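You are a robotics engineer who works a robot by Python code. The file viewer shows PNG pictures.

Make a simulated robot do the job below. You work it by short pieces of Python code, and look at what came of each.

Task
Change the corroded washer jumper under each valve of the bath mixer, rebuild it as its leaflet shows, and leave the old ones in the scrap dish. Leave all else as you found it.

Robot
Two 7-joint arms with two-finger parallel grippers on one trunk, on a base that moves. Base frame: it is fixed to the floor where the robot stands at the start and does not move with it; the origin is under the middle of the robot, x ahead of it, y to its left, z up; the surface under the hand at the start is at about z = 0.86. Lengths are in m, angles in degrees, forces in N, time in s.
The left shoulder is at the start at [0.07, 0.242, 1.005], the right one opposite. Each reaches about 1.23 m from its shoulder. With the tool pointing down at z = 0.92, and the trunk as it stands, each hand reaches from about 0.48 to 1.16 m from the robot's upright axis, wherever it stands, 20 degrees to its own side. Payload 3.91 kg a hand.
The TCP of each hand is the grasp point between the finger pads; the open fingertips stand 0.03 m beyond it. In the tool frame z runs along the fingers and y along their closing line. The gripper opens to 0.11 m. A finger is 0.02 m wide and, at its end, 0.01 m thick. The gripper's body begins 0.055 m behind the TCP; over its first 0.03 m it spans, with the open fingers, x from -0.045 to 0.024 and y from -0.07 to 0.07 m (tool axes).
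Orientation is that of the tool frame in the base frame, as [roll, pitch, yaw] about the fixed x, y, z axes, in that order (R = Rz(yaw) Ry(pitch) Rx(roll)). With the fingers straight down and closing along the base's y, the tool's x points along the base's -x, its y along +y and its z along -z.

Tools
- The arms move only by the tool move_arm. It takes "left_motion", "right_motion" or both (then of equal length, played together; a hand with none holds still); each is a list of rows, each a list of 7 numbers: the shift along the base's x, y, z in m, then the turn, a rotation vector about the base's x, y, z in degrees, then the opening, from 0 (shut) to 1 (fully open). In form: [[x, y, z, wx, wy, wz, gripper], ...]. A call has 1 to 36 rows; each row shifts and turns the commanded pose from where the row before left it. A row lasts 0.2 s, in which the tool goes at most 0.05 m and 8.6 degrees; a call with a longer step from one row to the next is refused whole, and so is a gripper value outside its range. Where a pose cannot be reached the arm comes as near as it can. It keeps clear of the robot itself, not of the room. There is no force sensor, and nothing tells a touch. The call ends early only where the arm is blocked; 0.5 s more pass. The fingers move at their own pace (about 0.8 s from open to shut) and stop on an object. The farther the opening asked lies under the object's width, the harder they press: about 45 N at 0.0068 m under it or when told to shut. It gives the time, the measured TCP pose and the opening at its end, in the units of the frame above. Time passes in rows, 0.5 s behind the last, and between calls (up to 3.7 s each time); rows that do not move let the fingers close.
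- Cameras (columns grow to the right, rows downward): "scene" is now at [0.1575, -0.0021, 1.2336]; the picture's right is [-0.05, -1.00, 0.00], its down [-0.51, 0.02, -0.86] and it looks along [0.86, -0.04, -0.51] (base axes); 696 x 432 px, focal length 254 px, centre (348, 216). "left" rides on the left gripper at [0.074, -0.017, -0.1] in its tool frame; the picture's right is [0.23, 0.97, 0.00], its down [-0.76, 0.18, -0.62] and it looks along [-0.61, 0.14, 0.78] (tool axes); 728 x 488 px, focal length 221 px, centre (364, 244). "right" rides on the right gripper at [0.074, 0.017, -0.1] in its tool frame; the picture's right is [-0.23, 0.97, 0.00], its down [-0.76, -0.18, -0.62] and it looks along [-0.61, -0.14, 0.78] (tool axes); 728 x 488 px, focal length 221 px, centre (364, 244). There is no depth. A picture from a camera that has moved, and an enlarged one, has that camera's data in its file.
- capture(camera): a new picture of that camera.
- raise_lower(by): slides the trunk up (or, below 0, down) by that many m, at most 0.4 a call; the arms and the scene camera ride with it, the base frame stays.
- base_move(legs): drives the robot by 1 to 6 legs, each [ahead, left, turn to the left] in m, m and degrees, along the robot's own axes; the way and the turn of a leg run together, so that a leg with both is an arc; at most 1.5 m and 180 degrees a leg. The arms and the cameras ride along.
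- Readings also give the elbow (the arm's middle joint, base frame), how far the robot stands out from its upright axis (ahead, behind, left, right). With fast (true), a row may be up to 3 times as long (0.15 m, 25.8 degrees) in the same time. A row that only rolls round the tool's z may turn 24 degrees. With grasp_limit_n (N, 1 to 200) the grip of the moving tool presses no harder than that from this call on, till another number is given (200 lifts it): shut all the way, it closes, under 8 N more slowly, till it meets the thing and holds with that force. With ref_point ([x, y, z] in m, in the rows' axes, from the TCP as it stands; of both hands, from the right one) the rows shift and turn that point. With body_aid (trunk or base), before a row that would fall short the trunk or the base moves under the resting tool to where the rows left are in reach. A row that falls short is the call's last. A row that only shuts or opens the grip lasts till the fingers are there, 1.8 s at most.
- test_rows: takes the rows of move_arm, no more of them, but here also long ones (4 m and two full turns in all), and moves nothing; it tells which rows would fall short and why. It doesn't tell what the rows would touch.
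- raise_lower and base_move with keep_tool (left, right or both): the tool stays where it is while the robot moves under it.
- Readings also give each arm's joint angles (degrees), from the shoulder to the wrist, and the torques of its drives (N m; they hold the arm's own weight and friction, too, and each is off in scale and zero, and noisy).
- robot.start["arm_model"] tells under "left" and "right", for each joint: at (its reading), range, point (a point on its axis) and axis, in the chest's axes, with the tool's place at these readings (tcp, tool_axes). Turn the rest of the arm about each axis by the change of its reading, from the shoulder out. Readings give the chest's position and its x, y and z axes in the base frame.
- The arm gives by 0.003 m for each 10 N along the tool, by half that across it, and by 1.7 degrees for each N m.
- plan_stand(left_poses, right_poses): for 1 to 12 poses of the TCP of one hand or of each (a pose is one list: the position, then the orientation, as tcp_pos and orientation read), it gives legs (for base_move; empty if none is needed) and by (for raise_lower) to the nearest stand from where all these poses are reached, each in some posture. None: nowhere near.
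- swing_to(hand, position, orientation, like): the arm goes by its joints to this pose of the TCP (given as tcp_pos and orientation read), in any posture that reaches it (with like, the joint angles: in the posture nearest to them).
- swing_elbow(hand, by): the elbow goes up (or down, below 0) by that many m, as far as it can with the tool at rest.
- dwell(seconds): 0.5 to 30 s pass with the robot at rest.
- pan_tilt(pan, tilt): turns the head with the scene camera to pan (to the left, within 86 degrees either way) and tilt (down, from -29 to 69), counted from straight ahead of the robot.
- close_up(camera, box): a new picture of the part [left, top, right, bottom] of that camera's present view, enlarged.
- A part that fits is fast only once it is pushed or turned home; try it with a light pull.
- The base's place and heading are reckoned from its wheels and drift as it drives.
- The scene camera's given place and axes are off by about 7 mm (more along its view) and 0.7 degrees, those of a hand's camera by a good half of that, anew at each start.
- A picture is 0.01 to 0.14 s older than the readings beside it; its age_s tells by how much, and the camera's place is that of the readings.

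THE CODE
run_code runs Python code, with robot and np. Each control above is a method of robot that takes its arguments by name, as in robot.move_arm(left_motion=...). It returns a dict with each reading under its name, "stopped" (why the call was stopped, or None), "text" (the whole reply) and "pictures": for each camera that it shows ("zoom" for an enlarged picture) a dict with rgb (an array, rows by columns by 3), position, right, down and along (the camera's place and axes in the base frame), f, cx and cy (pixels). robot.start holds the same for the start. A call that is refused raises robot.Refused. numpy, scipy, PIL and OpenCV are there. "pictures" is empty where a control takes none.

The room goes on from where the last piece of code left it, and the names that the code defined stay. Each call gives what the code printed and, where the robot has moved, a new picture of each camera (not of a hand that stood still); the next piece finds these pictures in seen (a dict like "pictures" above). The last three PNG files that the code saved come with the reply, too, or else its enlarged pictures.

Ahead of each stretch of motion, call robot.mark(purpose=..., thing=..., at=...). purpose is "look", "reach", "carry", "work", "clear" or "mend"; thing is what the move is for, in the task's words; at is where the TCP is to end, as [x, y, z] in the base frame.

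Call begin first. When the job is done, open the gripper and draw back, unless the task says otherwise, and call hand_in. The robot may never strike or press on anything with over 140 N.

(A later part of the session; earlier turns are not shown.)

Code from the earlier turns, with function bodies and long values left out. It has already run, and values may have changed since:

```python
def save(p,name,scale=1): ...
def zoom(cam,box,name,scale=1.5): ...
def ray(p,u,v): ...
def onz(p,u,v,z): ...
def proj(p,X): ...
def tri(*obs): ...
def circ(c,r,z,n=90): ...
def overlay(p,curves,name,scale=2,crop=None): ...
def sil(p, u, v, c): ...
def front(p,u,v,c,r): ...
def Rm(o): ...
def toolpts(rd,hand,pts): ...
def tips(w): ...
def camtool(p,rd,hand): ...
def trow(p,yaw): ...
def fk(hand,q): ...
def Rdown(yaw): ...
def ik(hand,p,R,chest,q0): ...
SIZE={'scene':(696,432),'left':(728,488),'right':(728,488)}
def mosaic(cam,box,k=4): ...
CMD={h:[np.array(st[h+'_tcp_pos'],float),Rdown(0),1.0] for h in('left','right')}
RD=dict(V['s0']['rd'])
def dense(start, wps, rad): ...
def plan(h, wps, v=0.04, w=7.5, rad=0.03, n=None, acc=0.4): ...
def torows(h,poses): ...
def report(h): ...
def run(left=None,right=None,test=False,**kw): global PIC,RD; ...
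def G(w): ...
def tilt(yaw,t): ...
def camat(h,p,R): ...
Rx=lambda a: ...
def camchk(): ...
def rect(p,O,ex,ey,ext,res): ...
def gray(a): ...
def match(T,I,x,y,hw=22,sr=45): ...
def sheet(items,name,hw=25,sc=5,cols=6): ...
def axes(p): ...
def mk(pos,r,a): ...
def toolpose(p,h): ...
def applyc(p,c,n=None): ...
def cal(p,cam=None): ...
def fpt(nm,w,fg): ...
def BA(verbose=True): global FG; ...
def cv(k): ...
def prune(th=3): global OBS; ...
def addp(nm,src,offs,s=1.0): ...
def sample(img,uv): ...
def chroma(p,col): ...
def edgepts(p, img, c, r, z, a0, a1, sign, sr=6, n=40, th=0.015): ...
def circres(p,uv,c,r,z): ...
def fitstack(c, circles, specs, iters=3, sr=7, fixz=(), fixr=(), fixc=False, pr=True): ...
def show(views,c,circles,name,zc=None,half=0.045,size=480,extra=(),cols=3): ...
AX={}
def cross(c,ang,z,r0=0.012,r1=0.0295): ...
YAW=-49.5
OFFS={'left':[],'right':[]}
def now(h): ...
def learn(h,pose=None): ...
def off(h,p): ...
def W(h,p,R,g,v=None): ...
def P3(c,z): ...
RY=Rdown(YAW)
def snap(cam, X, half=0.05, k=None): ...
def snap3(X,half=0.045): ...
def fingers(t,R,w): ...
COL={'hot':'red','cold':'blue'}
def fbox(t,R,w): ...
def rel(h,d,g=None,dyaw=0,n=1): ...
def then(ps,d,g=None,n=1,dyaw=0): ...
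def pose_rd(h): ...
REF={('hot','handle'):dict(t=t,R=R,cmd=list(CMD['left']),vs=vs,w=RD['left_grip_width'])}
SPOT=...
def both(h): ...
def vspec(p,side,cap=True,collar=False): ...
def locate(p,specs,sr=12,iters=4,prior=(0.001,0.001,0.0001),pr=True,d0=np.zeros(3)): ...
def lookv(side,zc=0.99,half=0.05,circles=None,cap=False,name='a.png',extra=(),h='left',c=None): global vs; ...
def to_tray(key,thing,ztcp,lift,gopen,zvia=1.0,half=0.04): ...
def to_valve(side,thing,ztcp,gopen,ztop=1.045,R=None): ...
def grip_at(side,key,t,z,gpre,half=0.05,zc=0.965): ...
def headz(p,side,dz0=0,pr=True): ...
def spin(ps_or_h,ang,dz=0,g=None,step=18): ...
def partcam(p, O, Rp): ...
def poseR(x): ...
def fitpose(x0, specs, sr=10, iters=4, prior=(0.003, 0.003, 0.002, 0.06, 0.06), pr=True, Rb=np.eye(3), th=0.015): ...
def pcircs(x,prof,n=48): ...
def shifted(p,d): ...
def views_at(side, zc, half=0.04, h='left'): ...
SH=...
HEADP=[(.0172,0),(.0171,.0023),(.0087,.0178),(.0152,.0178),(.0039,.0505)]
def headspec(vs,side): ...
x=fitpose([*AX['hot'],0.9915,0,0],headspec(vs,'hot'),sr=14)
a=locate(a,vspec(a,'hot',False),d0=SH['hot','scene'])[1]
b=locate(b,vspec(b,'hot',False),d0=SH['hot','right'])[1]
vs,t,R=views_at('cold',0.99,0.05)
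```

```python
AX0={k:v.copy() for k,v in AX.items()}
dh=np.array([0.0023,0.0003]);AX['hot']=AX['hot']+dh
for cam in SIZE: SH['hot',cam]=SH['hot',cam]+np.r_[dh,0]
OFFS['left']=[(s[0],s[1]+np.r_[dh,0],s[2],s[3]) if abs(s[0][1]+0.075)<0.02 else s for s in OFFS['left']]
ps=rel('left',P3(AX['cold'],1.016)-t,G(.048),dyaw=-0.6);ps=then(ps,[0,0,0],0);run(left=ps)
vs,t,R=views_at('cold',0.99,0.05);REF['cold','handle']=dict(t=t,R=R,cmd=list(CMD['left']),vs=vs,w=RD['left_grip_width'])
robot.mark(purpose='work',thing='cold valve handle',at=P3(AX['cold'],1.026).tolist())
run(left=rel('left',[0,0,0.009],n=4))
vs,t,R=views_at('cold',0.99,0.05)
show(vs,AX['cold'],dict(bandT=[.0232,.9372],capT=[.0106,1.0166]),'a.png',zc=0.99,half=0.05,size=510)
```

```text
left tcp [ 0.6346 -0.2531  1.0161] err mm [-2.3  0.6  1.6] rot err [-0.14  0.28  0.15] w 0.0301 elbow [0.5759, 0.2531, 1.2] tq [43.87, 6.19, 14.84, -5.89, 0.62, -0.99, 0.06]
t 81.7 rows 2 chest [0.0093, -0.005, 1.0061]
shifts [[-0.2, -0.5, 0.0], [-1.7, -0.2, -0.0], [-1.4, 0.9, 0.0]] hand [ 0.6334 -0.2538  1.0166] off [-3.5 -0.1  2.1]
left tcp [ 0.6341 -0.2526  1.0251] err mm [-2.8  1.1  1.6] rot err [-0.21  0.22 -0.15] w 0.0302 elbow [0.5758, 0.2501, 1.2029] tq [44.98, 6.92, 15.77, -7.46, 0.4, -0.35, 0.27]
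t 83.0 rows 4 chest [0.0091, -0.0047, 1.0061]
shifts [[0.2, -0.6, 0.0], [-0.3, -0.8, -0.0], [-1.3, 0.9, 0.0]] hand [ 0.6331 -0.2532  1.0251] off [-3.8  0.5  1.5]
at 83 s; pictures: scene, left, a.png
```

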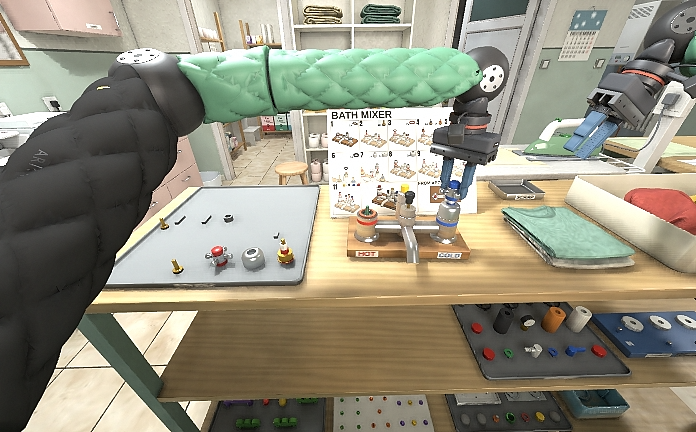

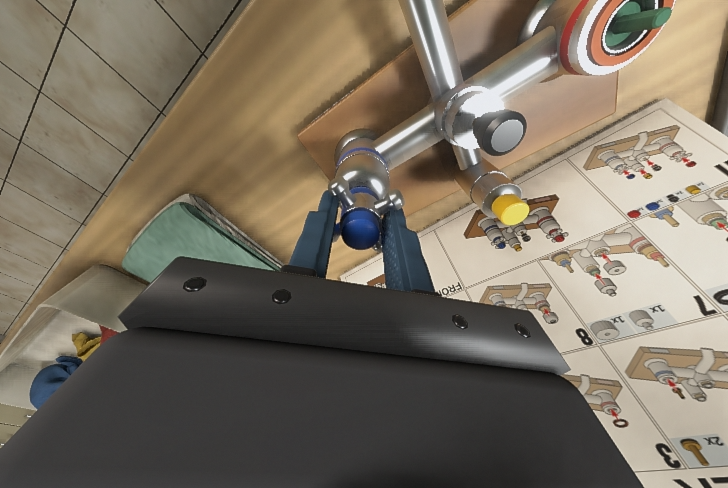

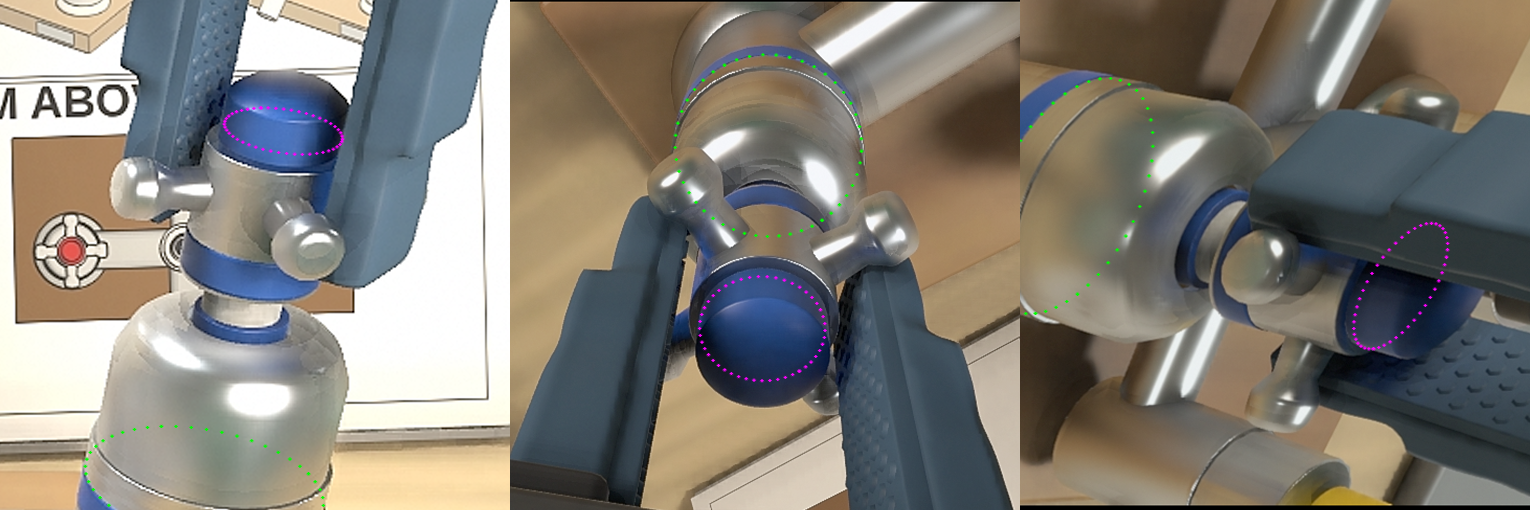

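```python
to_tray(('cold','handle'),'cold valve handle',0.9040,0.035,G(.055))
to_valve('cold','cold valve dome cover',0.98,G(.066))
vs,t,R=views_at('cold',0.965,0.05)
show(vs,AX['cold'],dict(bandT=[.0232,.9372],col=[.009,.977],sp=[.004,1.0]),'b.png',zc=0.965,half=0.05,size=510)
learn('left',(t,R));print(RD['left_joint angles'],R.T@(P3(AX['cold'],0.96)-t))
```

```text
left tcp [0.6733 0.2604 0.908 ] err mm [-3.8  1.7  1.7] rot err [0.05 0.05 0.19] w 0.0302 elbow [0.3876, 0.6782, 1.0784] tq [35.8, -5.61, 15.82, -4.58, 0.28, -0.21, 0.14]
t 87.7 rows 21 chest [0.0083, -0.0005, 1.0039]
left at [0.674  0.2595 0.908 ] off mm [-3.1   0.8   1.62] deg [0.05 0.07 0.21]
left tcp [0.6743 0.2586 0.903 ] err mm [-2.8 -0.1  1. ] rot err [0.05 0.05 0.19] w 0.0302 elbow [0.3885, 0.6783, 1.0742] tq [34.73, -4.99, 15.14, -3.82, 0.23, 0.19, 0.16]
t 89.0 rows 2 chest [0.0083, -0.0004, 1.0039]
left tcp [0.6745 0.2584 0.9021] err mm [-2.6 -0.3  0.1] rot err [0.13 0.12 0.19] w 0.0548 elbow [0.3889, 0.6748, 1.0762] tq [34.8, -4.24, 16.28, -2.9, 0.28, -0.04, 0.24]
t 89.8 rows 1 chest [0.0083, -0.0004, 1.0039]
left tcp [ 0.633  -0.2542  0.9791] err mm [-3.9 -0.5  0.6] rot err [ 0.04 -0.04  0.12] w 0.0662 elbow [0.5834, 0.2519, 1.185] tq [43.78, 6.24, 16.45, -7.08, 0.25, -0.08, 0.16]
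t 95.0 rows 21 chest [0.0072, -0.0053, 1.0058]
shifts [[0.1, -0.5, 0.0], [-0.7, 0.5, -0.0], [-1.2, 0.8, 0.0]] hand [ 0.6331 -0.2534  0.9798] off [-3.8  0.3  1.2]
left at [ 0.6331 -0.2534  0.9798] off mm [-3.81  0.34  1.21] deg [ 0.1  -0.11  0.16]
[109.2, 4.9, -92.2, 95.0, 108.3, -87.6, 40.1] [-0.     -0.0003  0.0198]
at 95 s; pictures: scene, left, a.png, b.png
```

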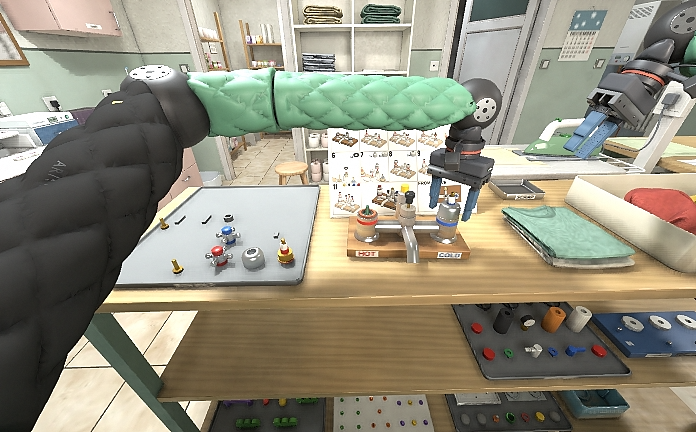

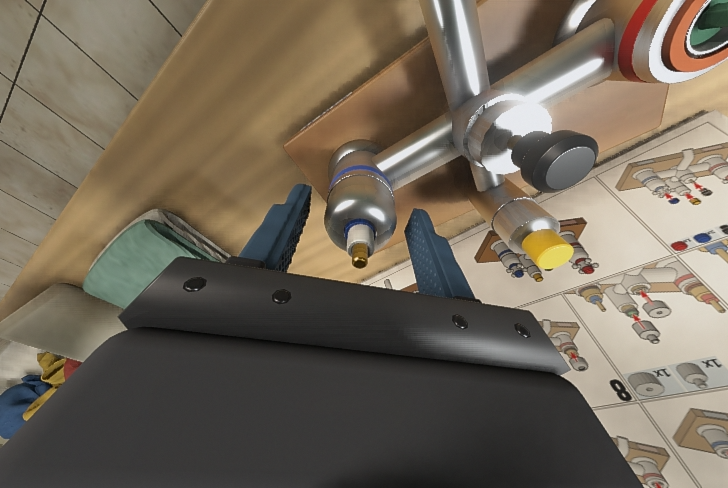

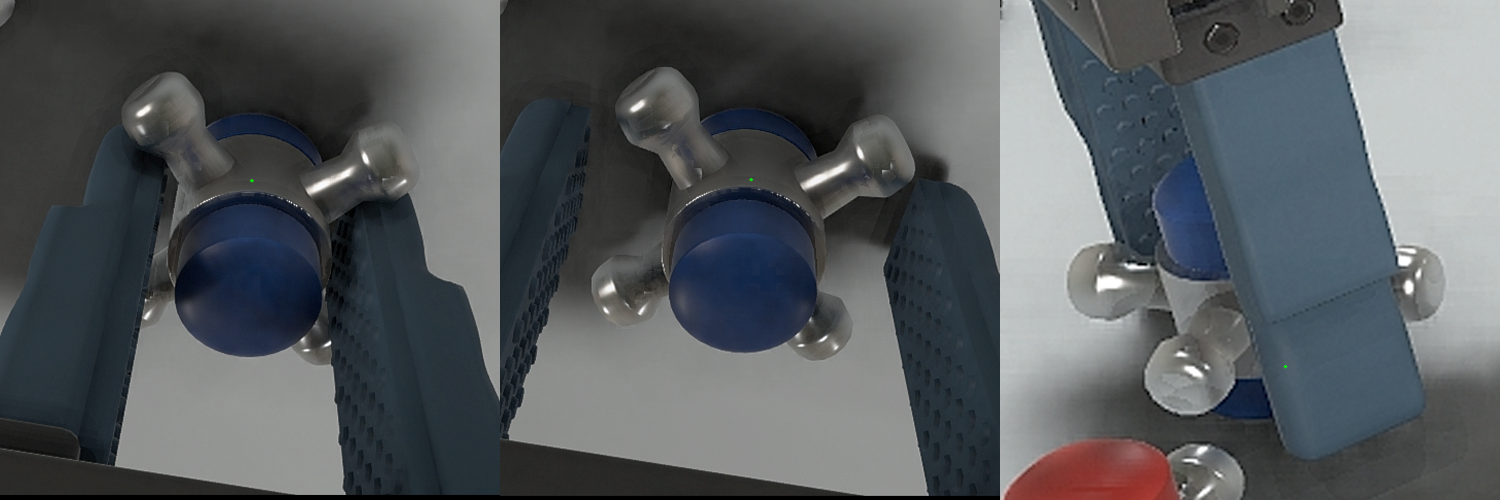

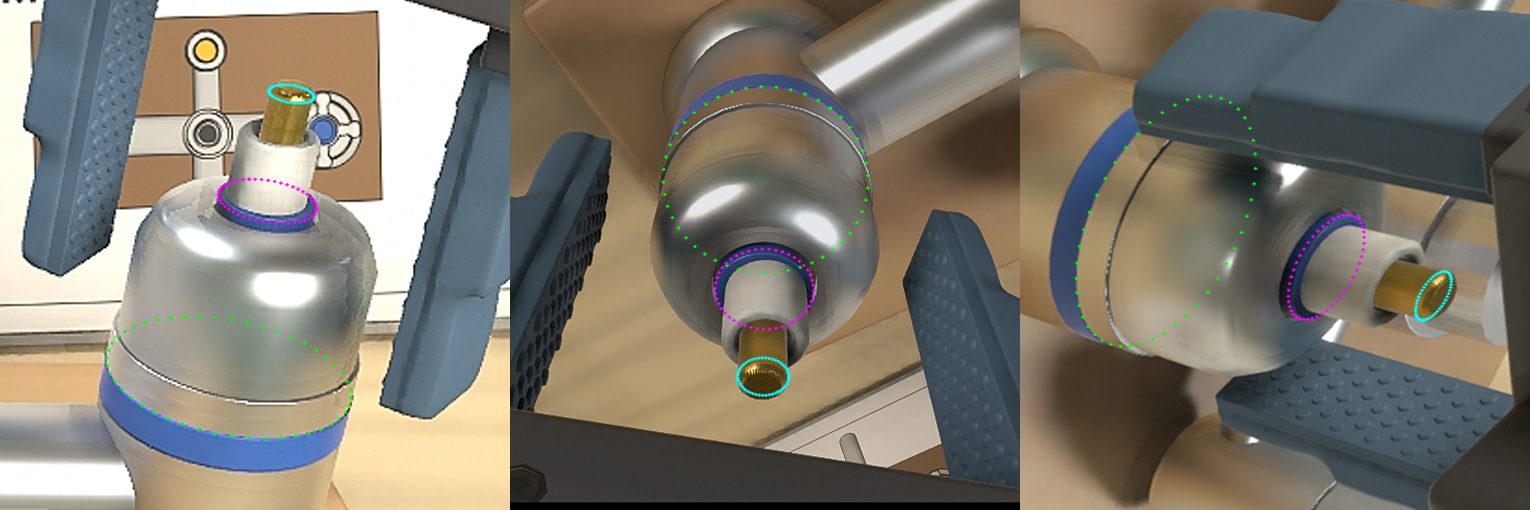

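```python
SPOT['cold','dome']=np.array([0.668,0.186]);SPOT['cold','head']=np.array([0.66,0.112])
ps=rel('left',P3(AX['cold'],0.9797)-t,G(.056));ps=then(ps,[0,0,0],0);run(left=ps)
vs,t,R=views_at('cold',0.965,0.05);REF['cold','dome']=dict(t=t,R=R,cmd=list(CMD['left']),vs=vs,w=RD['left_grip_width'])
robot.mark(purpose='work',thing='cold valve dome cover',at=P3(AX['cold'],0.987).tolist())
run(left=rel('left',[0,0,0.007],n=3))
vs,t,R=views_at('cold',0.965,0.05)
show(vs,AX['cold'],dict(dB=[.0225,.9455]),'b.png',zc=0.965,half=0.05,size=510)
```

```text
left tcp [ 0.634  -0.2551  0.9804] err mm [-2.8 -1.2  1.9] rot err [0.33 0.08 0.32] w 0.0441 elbow [0.5828, 0.2488, 1.184] tq [44.93, 6.61, 15.95, -7.51, 0.22, -0.03, 0.21]
t 96.3 rows 2 chest [0.0073, -0.0054, 1.0058]
shifts [[0.0, -0.6, 0.0], [-0.2, 0.5, -0.0], [-1.1, 0.8, 0.0]] hand [ 0.6339 -0.2545  0.9802] off [-2.9 -0.6  1.7]
left tcp [ 0.6344 -0.254   0.9873] err mm [-2.4 -0.1  1.8] rot err [0.33 0.08 0.32] w 0.0441 elbow [0.5811, 0.251, 1.1862] tq [44.19, 5.92, 15.96, -7.16, 0.31, -0.17, 0.08]
t 97.2 rows 3 chest [0.0072, -0.0054, 1.0058]
shifts [[0.1, -0.6, 0.0], [-0.7, -0.1, -0.0], [-1.1, 0.8, 0.0]] hand [ 0.634  -0.2544  0.9868] off [-2.8 -0.6  1.4]
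at 97 s; pictures: scene, left, b.png
```

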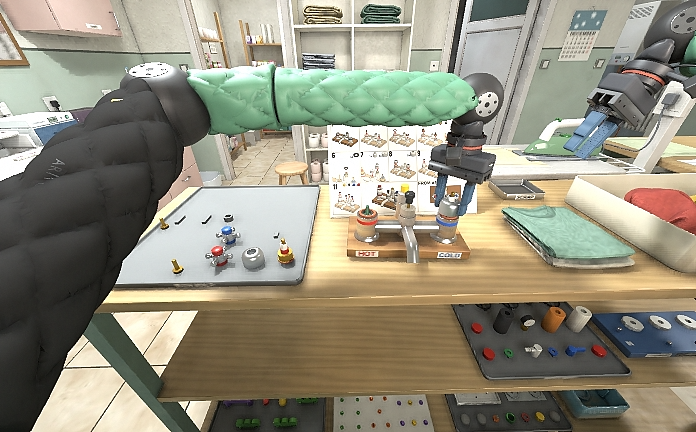

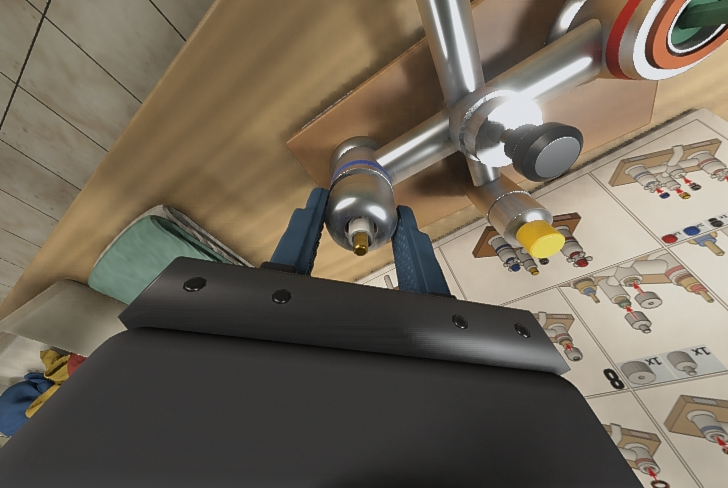

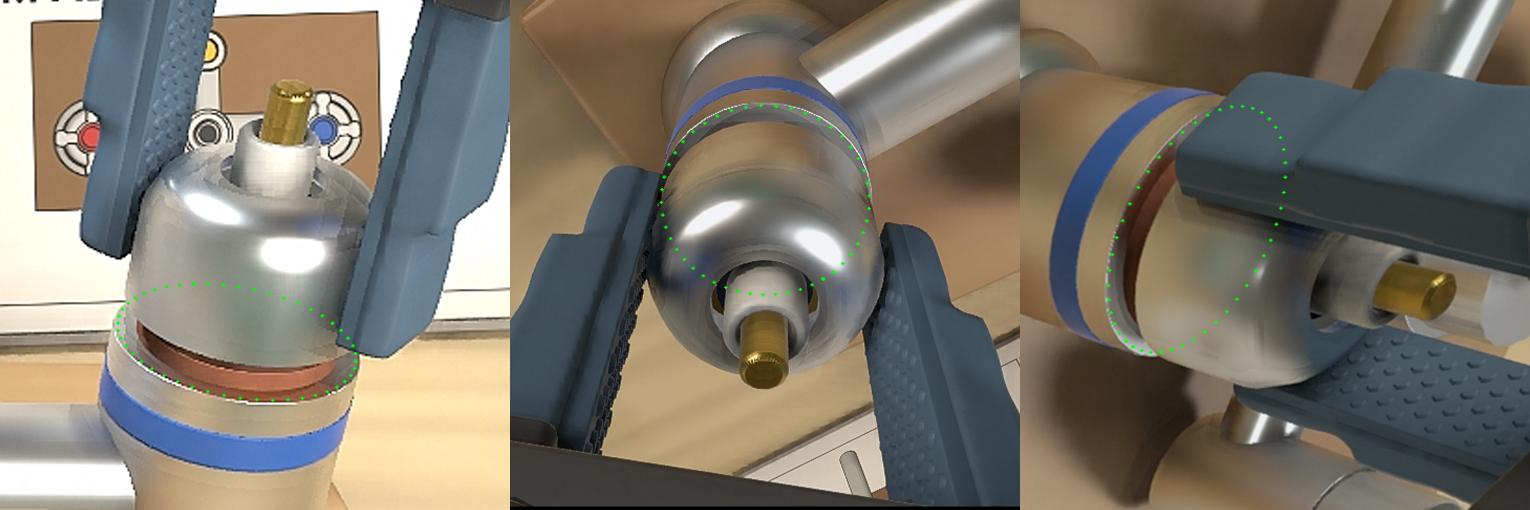

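```python
to_tray(('cold','dome'),'cold valve dome cover',0.9003,0.06,G(.060))
def to_valve(side,thing,ztcp,gopen,ztop=1.045,yaw=None,purpose='reach',vlast=0.02,dxy=(0,0),up=0.10):
    yaw=YAW if yaw is None else yaw;c=CMD['left'][0];A=AX[side]+dxy
    robot.mark(purpose=purpose,thing=thing,at=P3(A,ztcp).tolist())
    Y=lambda f:Rdown(YAW+(yaw-YAW)*f)
    wp=[(c+[0,0,up],CMD['left'][1],CMD['left'][2],0.03)]
    if side=='cold': wp+=[W('left',P3(AX['hot']+[-0.01,0.05],max(1.07,ztop+0.01)),Y(0.45),gopen),W('left',P3(A+[0,0.04],ztop+0.02),Y(0.9),gopen)]
    else: wp+=[W('left',P3(A+[0,0.05],ztop+0.02),Y(0.8),gopen)]
    wp+=[W('left',P3(A,ztop),Y(1),gopen,0.025),W('left',P3(A,ztcp),Y(1),gopen,vlast)]
    ps=plan('left',wp,rad=[0.05]+[0.03]*(len(wp)-3)+[0.02]);run(left=ps)
to_valve('cold','cold valve headwork',0.9858,G(.046),yaw=-204.5)
vs,t,R=views_at('cold',0.97,0.045)
show(vs,AX['cold'],dict(bandT=[.0232,.9372],hexT=[.0153,.9675],col=[.009,.9775],sp=[.004,1.0]),'b.png',zc=0.968,half=0.045,size=510)
print(RD['left_joint angles'],R.T@(P3(AX['cold'],0.96)-t),headz(vs[0],'cold'))
```

```text
left tcp [0.6672 0.1869 0.9027] err mm [-3.5  1.6  0.4] rot err [ 0.3  -0.06  0.24] w 0.0441 elbow [0.4343, 0.6359, 1.0885] tq [36.97, -4.38, 15.37, -4.16, 0.4, -0.04, 0.14]
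t 101.7 rows 20 chest [0.0079, -0.0019, 1.0045]
left at [0.6675 0.1869 0.9027] off mm [-3.24  1.63  0.41] deg [ 0.28 -0.1   0.28]
left tcp [0.6678 0.1857 0.9002] err mm [-2.9  0.4  0.7] rot err [ 0.3  -0.06  0.24] w 0.0441 elbow [0.4347, 0.6342, 1.0835] tq [38.29, -4.05, 15.3, -3.62, 0.13, 0.06, 0.1]
t 102.4 rows 2 chest [0.0077, -0.0018, 1.0046]
left tcp [0.6679 0.1862 0.8999] err mm [-2.8  0.9  0.4] rot err [-0.2  -0.1   0.14] w 0.0598 elbow [0.4351, 0.6364, 1.0846] tq [37.62, -4.5, 15.38, -3.77, 0.43, -0.13, 0.25]
t 103.0 rows 1 chest [0.0078, -0.0018, 1.0045]
left tcp [ 0.6326 -0.2539  0.9865] err mm [-4.2 -0.   1.9] rot err [ 0.14 -0.22  0.35] w 0.0459 elbow [0.6025, 0.246, 1.1164] tq [44.9, 4.26, 16.63, -3.69, 0.11, -0.04, 0.14]
t 109.4 rows 29 chest [0.0087, -0.0049, 1.008]
shifts [[0.1, -0.6, 0.0], [-0.8, 0.0, -0.0], [-1.1, 0.9, -0.0]] hand [ 0.6314 -0.254   0.9866] off [-5.4 -0.1  2.1]
[101.0, 4.4, -82.6, 94.7, 101.1, -96.8, -112.7] [ 0.0013 -0.0011  0.0266] [ 0.28  1.56 -0.12]
at 109 s; pictures: scene, left, a.png, b.png
```

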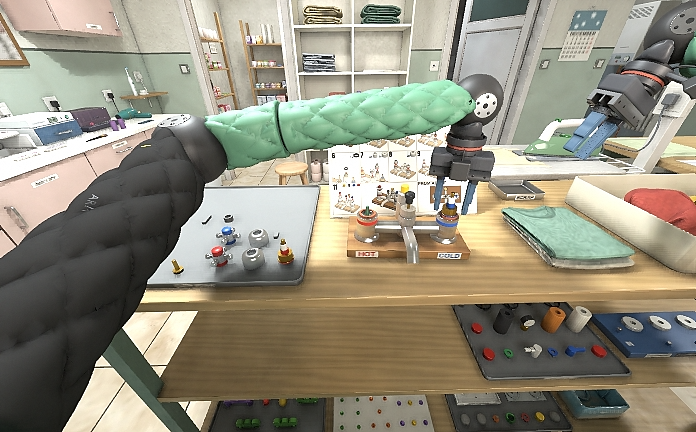

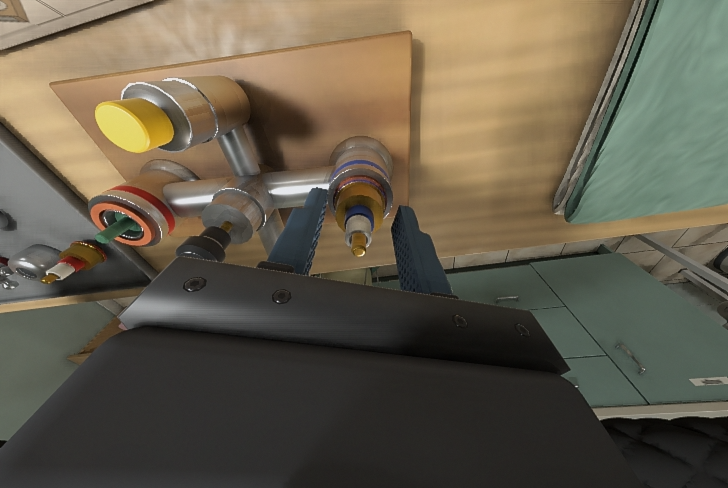

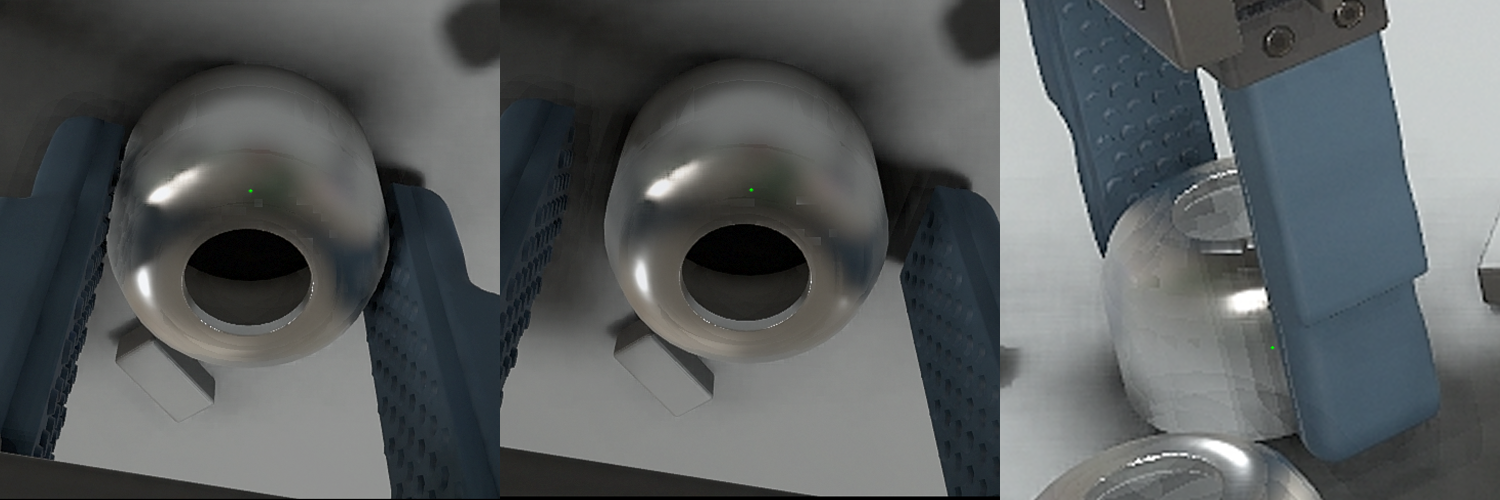

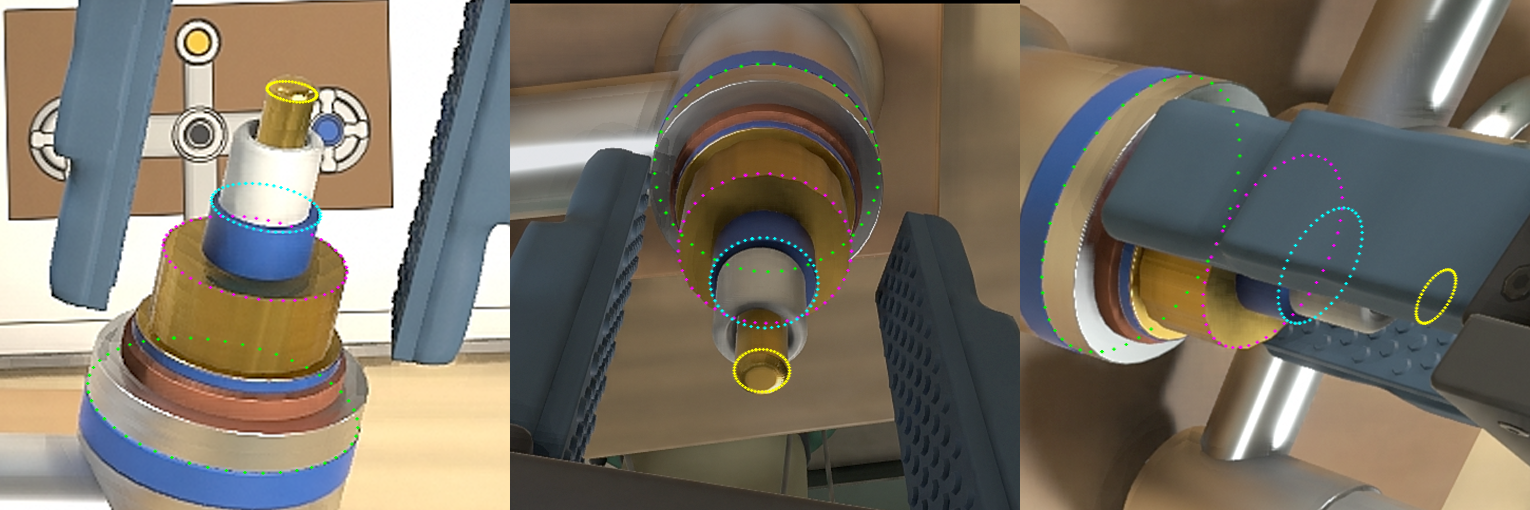

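```python
PITCH=0.001814
COLD_HEAD_REF=vs
ps=rel('left',P3(AX['cold'],0.9858)-t+[-0.0003,0,0],G(.042));ps=then(ps,[0,0,0],0)
ps2=spin(ps,20,dz=0.0005,step=7);ps2=spin(ps2,260,dz=0.0022,step=15)
run(left=ps2,test=True)
robot.mark(purpose='work',thing='cold valve headwork',at=P3(AX['cold'],0.9875).tolist())
run(left=ps2)
vs,t,R=views_at('cold',0.97,0.045)
show(vs,AX['cold'],dict(bandT=[.0232,.9372],hexT=[.0153,.9689],col=[.009,.9789]),'b.png',zc=0.968,half=0.045,size=510)
print(RD['left_joint angles'],R.T@(P3(AX['cold'],0.96)-t))
```

```text
25 rows every row is in reach
left tcp [ 0.6345 -0.2547  0.9873] err mm [-3.6 -1.2  0.9] rot err [-0.31  0.17  0.25] w 0.0299 elbow [0.5141, 0.2251, 1.3138] tq [39.56, 14.88, 8.85, -14.41, -0.77, -0.61, 0.14]
t 115.2 rows 25 chest [0.0074, -0.0057, 1.0042]
shifts [[-0.0, -0.5, 0.0], [-1.1, 1.4, -0.0], [-1.3, 0.9, -0.0]] hand [ 0.6331 -0.2532  0.9875] off [-5.1  0.3  1. ]
[126.2, 1.7, -110.0, 94.3, 126.6, -71.9, 155.8] [ 0.0002 -0.0001  0.0275]
at 115 s; pictures: scene, left, b.png
```

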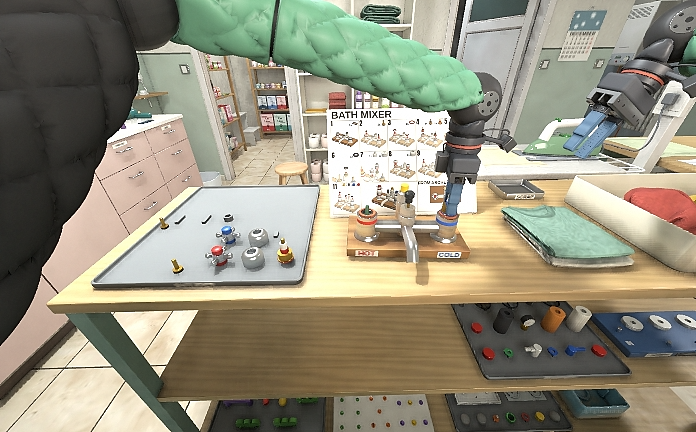

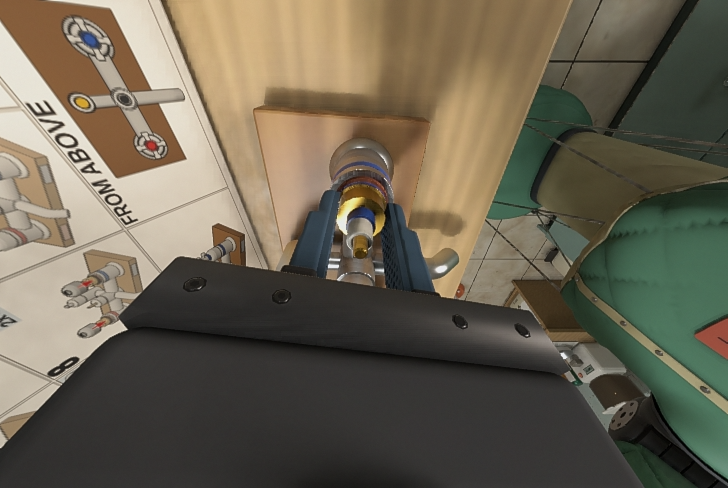

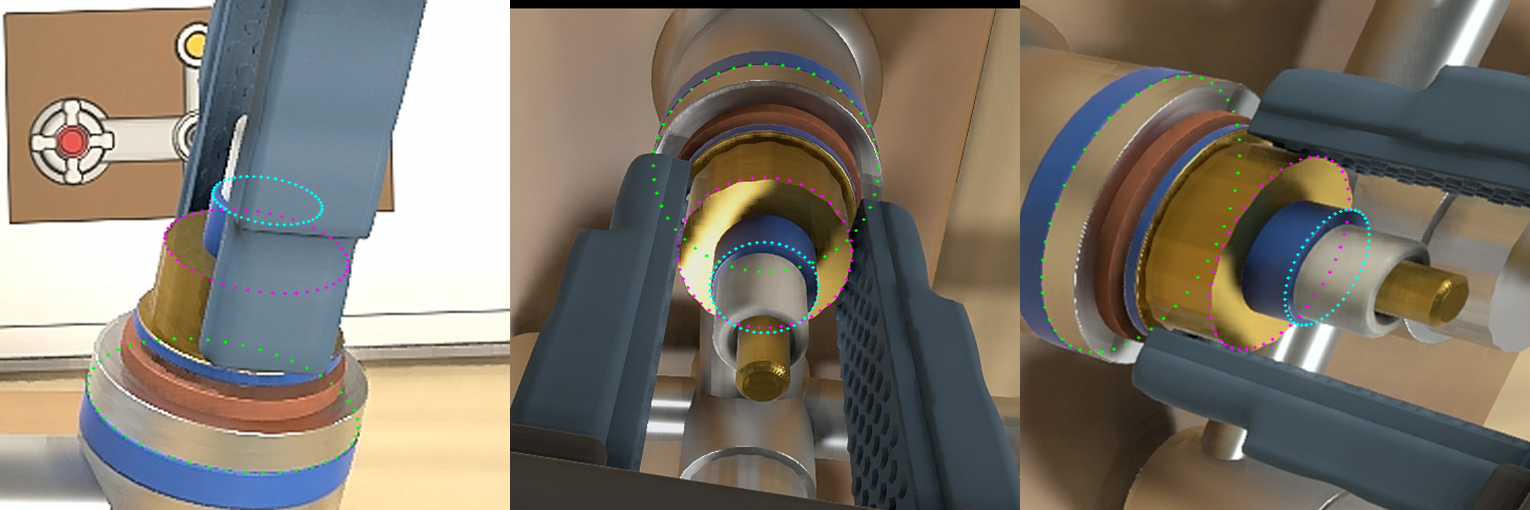

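```python
def unscrew_stroke(side,done,ang=280,pre=0.001):
    rise=PITCH*done/360
    ps=rel('left',[0,0,-0.001],G(.046));ps=then(ps,[0,0,0]);ps=spin(ps,-ang,step=20);run(left=ps)
    vs,t,R=views_at(side,0.97,0.045);print('rise',round(rise*1e3,2),headz(vs[0],side,rise+0.0005))
    d=P3(AX[side],0.9858+rise)-t
    assert np.linalg.norm(d)<0.004,d
    ps=rel('left',d,G(.042));ps=then(ps,[0,0,0],0);ps=spin(ps,ang,dz=PITCH*ang/360+pre,step=15);run(left=ps)
    return done+ang
done=280
done=unscrew_stroke('cold',done);done=unscrew_stroke('cold',done)
vs,t,R=views_at('cold',0.97,0.045);k=PITCH*done/360
show(vs,AX['cold'],dict(bandT=[.0232,.9372],hexT=[.0153,.9675+k],col=[.009,.9775+k]),'b.png',zc=0.968,half=0.045,size=510)
```

```text
left tcp [ 0.6348 -0.2526  0.9873] err mm [-3.3  0.9  1.9] rot err [ 0.13  0.01 -0.25] w 0.0458 elbow [0.6007, 0.2507, 1.1117] tq [44.68, 3.15, 15.55, -3.76, 0.35, -0.14, 0.2]
t 119.0 rows 17 chest [0.0092, -0.0056, 1.0032]
shifts [[-0.0, -0.5, 0.0], [-0.9, 0.5, -0.0], [-1.3, 1.0, -0.0]] hand [ 0.6336 -0.2528  0.9878] off [-4.6  0.7  2.3]
rise 1.41 [1.69 2.96 1.47]
left tcp [ 0.6334 -0.2546  0.9876] err mm [-4.2 -0.4  0.3] rot err [ 0.03 -0.12 -0.05] w 0.0297 elbow [0.5148, 0.2217, 1.313] tq [40.75, 9.47, 14.5, -12.96, 0.37, 0.83, 0.1]
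t 124.0 rows 22 chest [0.0072, -0.0048, 1.0039]
left tcp [ 0.6358 -0.254   0.9867] err mm [-1.8  0.2  0.4] rot err [-0.05  0.09  0.05] w 0.0456 elbow [0.599, 0.2482, 1.1105] tq [44.51, 4.14, 16.73, -3.29, 0.29, -0.02, 0.11]
t 127.8 rows 17 chest [0.0089, -0.0065, 1.0021]
shifts [[0.1, -0.5, 0.0], [-1.5, 0.6, -0.0], [-1.2, 1.0, -0.0]] hand [ 0.6329 -0.2536  0.9868] off [-4.7  0.6  0.5]
rise 2.82 [3.1  4.02 2.72]
left tcp [ 0.635  -0.2555  0.9884] err mm [-2.7 -1.3 -2.1] rot err [-0.14  0.02  0.55] w 0.0302 elbow [0.5191, 0.2273, 1.3058] tq [42.25, 11.6, 14.37, -10.02, 0.74, -0.67, -0.05]
t 132.8 rows 22 chest [0.0089, -0.0058, 1.0043]
shifts [[-0.0, -0.3, 0.0], [-1.0, 1.9, -0.0], [-1.4, 1.3, -0.0]] hand [ 0.6329 -0.2534  0.9891] off [-4.8  0.7 -1.4]
at 133 s; pictures: scene, b.png
```

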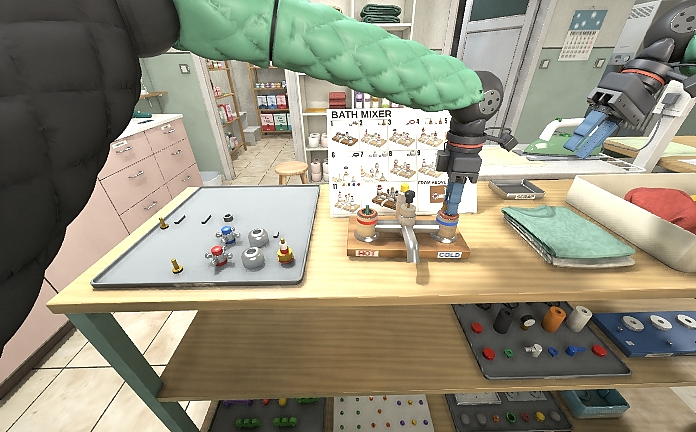

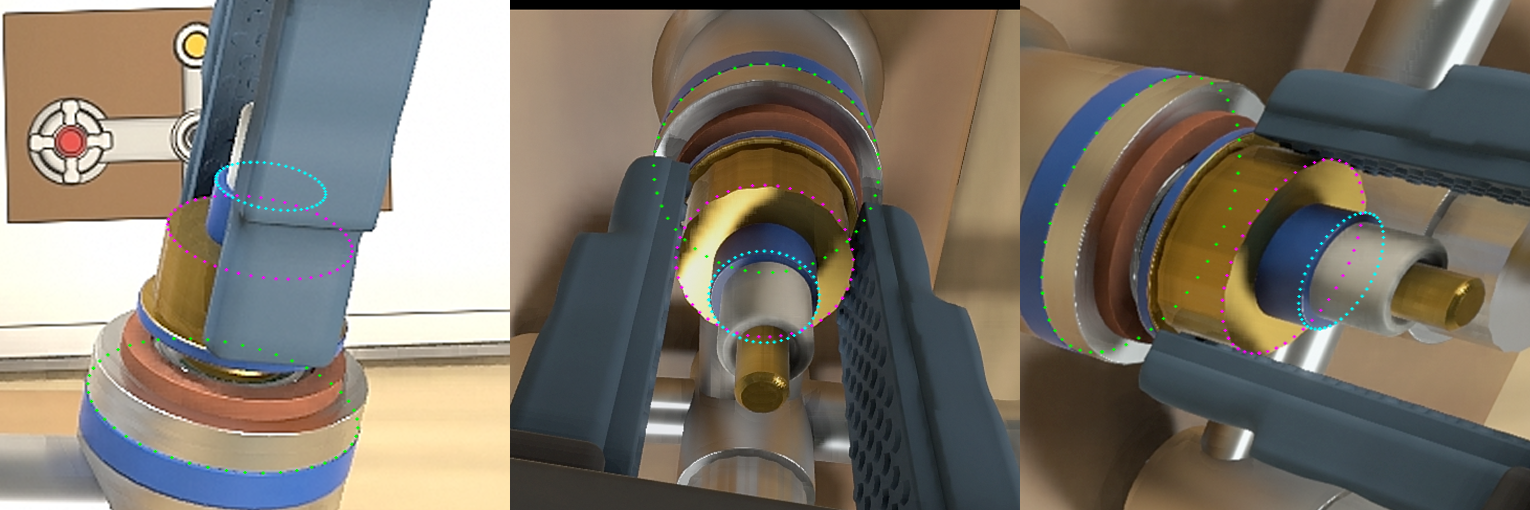

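```python
rise=PITCH*done/360
ps=rel('left',[0,0,-0.002],G(.046));ps=then(ps,[0,0,0]);ps=spin(ps,-280,step=20);run(left=ps)
vs,t,R=views_at('cold',0.97,0.045);print(headz(vs[0],'cold',rise+0.0005))
d=P3(AX['cold'],0.9858+rise)-t;assert np.linalg.norm(d)<0.004
ps=rel('left',d,G(.042));ps=then(ps,[0,0,0],0);ps=spin(ps,170,dz=0.0032,step=15);run(left=ps);done+=170
vs,t,R=views_at('cold',0.97,0.045);k=PITCH*done/360
show(vs,AX['cold'],dict(bandT=[.0232,.9372],hexT=[.0153,.9675+k],col=[.009,.9775+k]),'b.png',zc=0.968,half=0.045,size=510)
```

```text
left tcp [ 0.6356 -0.256   0.9882] err mm [-2.1 -1.8 -0.3] rot err [0.26 0.05 0.05] w 0.0462 elbow [0.6006, 0.2454, 1.1123] tq [45.92, 4.5, 16.48, -4.52, 0.28, -0.14, 0.03]
t 136.6 rows 17 chest [0.0077, -0.0057, 1.0023]
shifts [[-0.2, -0.3, 0.0], [-1.3, 1.5, -0.0], [-1.4, 1.2, -0.0]] hand [ 0.6333 -0.2547  0.9886] off [-4.4 -0.6  0.1]
[4.48 5.75 4.15]
left tcp [ 0.6347 -0.2549  0.9894] err mm [-2.7 -1.9 -3.7] rot err [-0.13  0.02  0.35] w 0.0302 elbow [0.5702, 0.2491, 1.2123] tq [50.07, 10.13, 21.2, -9.99, 0.22, -0.02, 0.1]
t 140.2 rows 15 chest [0.0082, -0.006, 1.0028]
shifts [[-0.1, -0.1, 0.0], [-0.6, 0.7, -0.0], [-1.2, 1.4, -0.0]] hand [ 0.6334 -0.2537  0.99  ] off [-4.  -0.7 -3.1]
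at 140 s; pictures: scene, left, b.png
```

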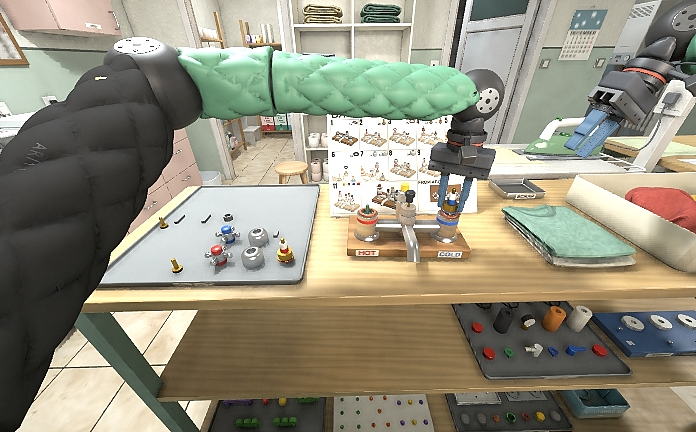

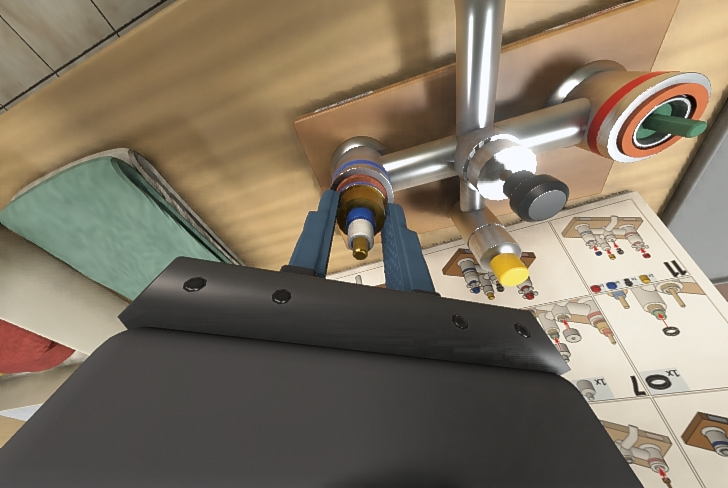

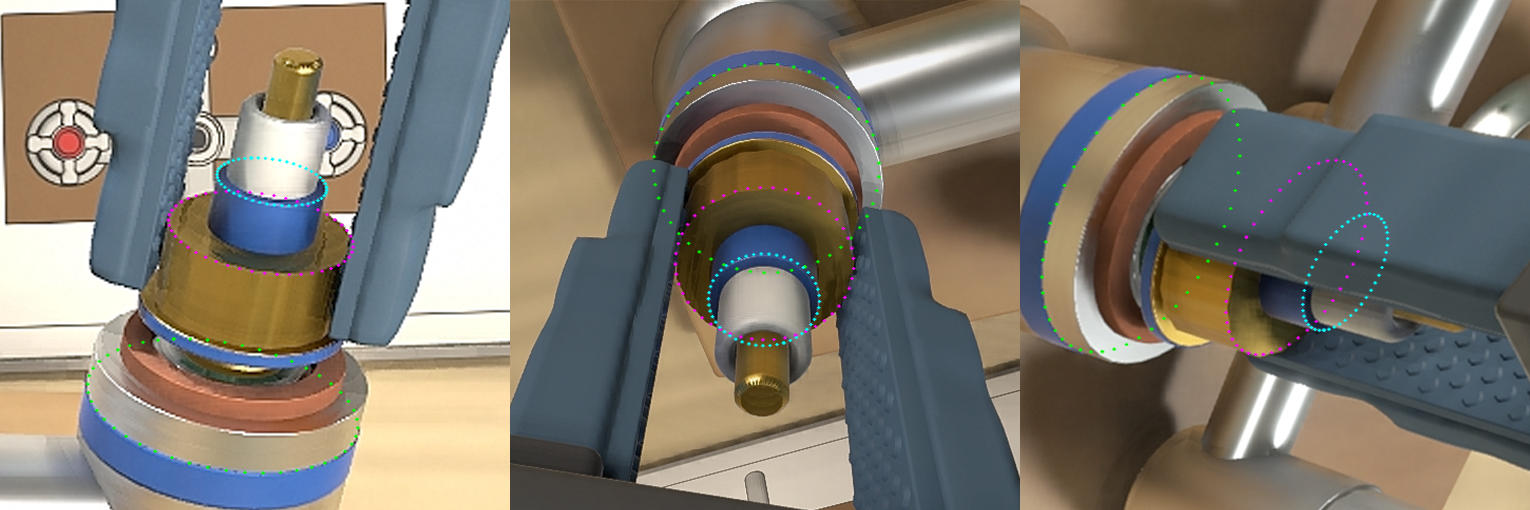

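```python
run(left=spin('left',100,dz=-0.0005,step=15));done+=100
vs,t,R=views_at('cold',0.97,0.045);k=PITCH*done/360
show(vs,AX['cold'],dict(bandT=[.0232,.9372],hexT=[.0153,.9675+k],col=[.009,.9775+k]),'b.png',zc=0.968,half=0.045,size=510)
```

```text
left tcp [ 0.6347 -0.2533  0.9919] err mm [-2.7 -0.3 -0.7] rot err [-0.1   0.36  0.25] w 0.0303 elbow [0.5272, 0.2314, 1.2968] tq [39.2, 13.03, 13.1, -13.25, -0.27, -0.6, -0.07]
t 142.2 rows 8 chest [0.0092, -0.0055, 1.0047]
shifts [[0.3, -0.3, 0.0], [-1.3, 0.3, -0.0], [-1.0, 1.2, -0.0]] hand [ 0.6329 -0.253   0.9925] off [-4.5 -0.1 -0. ]
at 142 s; pictures: scene, left, b.png
```

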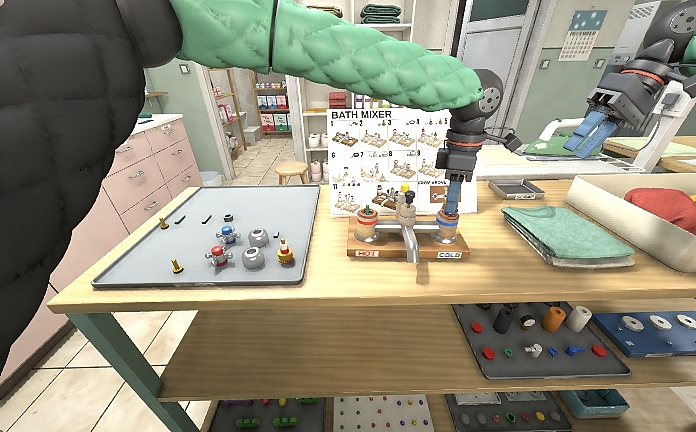

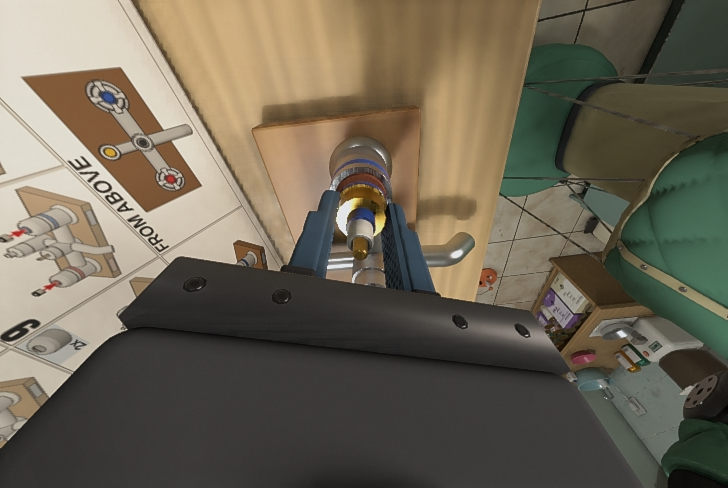

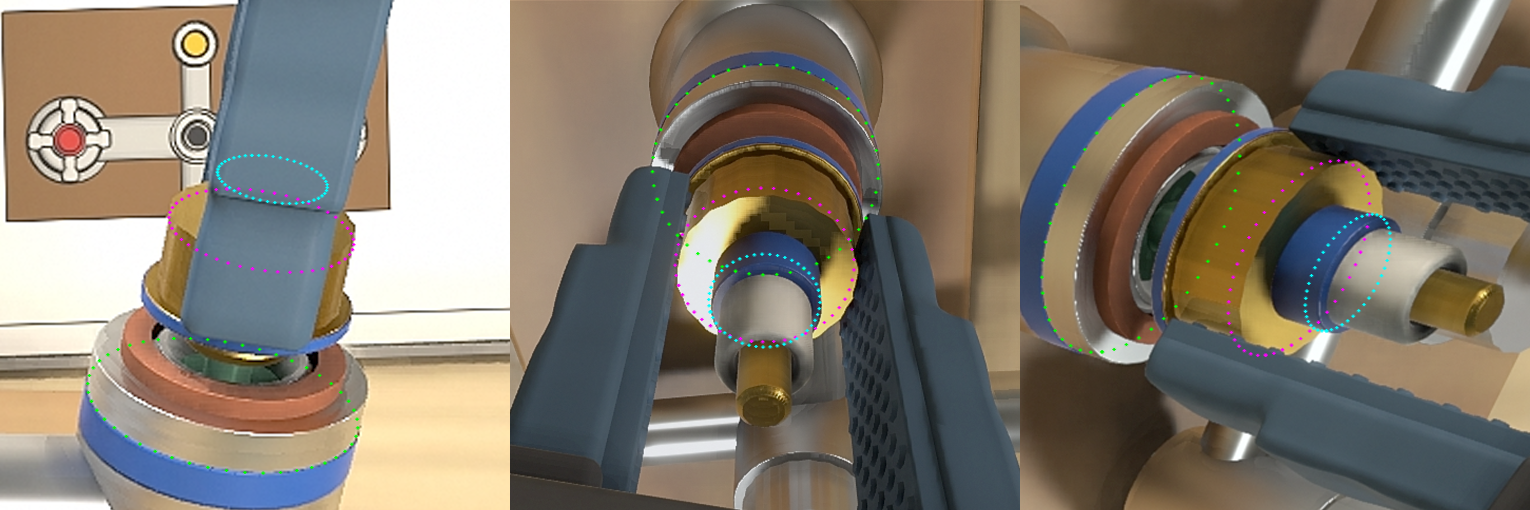

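```python
robot.mark(purpose='carry',thing='cold valve headwork',at=P3(SPOT['cold','head'],0.907).tolist())
c=CMD['left'][0]
run(left=plan('left',[(c+[0,0,0.035],CMD['left'][1],0)],v=0.012))
vs,t,R=views_at('cold',0.99,0.055)
x=fitpose([*AX['cold'],0.9925,0,0],headspec(vs,'cold'),sr=14)
show(vs,x,{},'a.png',zc=0.99,half=0.055,size=510,extra=pcircs(x,HEADP+[(.0105,-.006)]))
print('in tool',R.T@(x[:3]-t),np.degrees(R.T@poseR(x)[:,2]))
```

```text
left tcp [ 0.634  -0.2531  1.0284] err mm [-3.4 -0.1  0.8] rot err [0.08 0.28 0.15] w 0.0302 elbow [0.5166, 0.234, 1.3106] tq [42.41, 10.81, 13.45, -10.91, 0.28, -0.01, 0.16]
t 143.7 rows 5 chest [0.0091, -0.0054, 1.0046]
shifts [[0.4, -0.3, 0.0], [0.3, 0.6, -0.0], [-1.0, 1.3, -0.0]] hand [ 0.6334 -0.2526  1.0285] off [-4.   0.4  1. ]
origin [ 0.6329 -0.2528  0.9927] tilt deg [-0.71  0.82] [40, 40, 0, 0, 40, 40, 40, 40, 40, 40, 40] med px 0.46
in tool [0.0004 0.0001 0.0358] [ -0.9769  -0.0976 -57.2874]
at 144 s; pictures: scene, left, a.png
```

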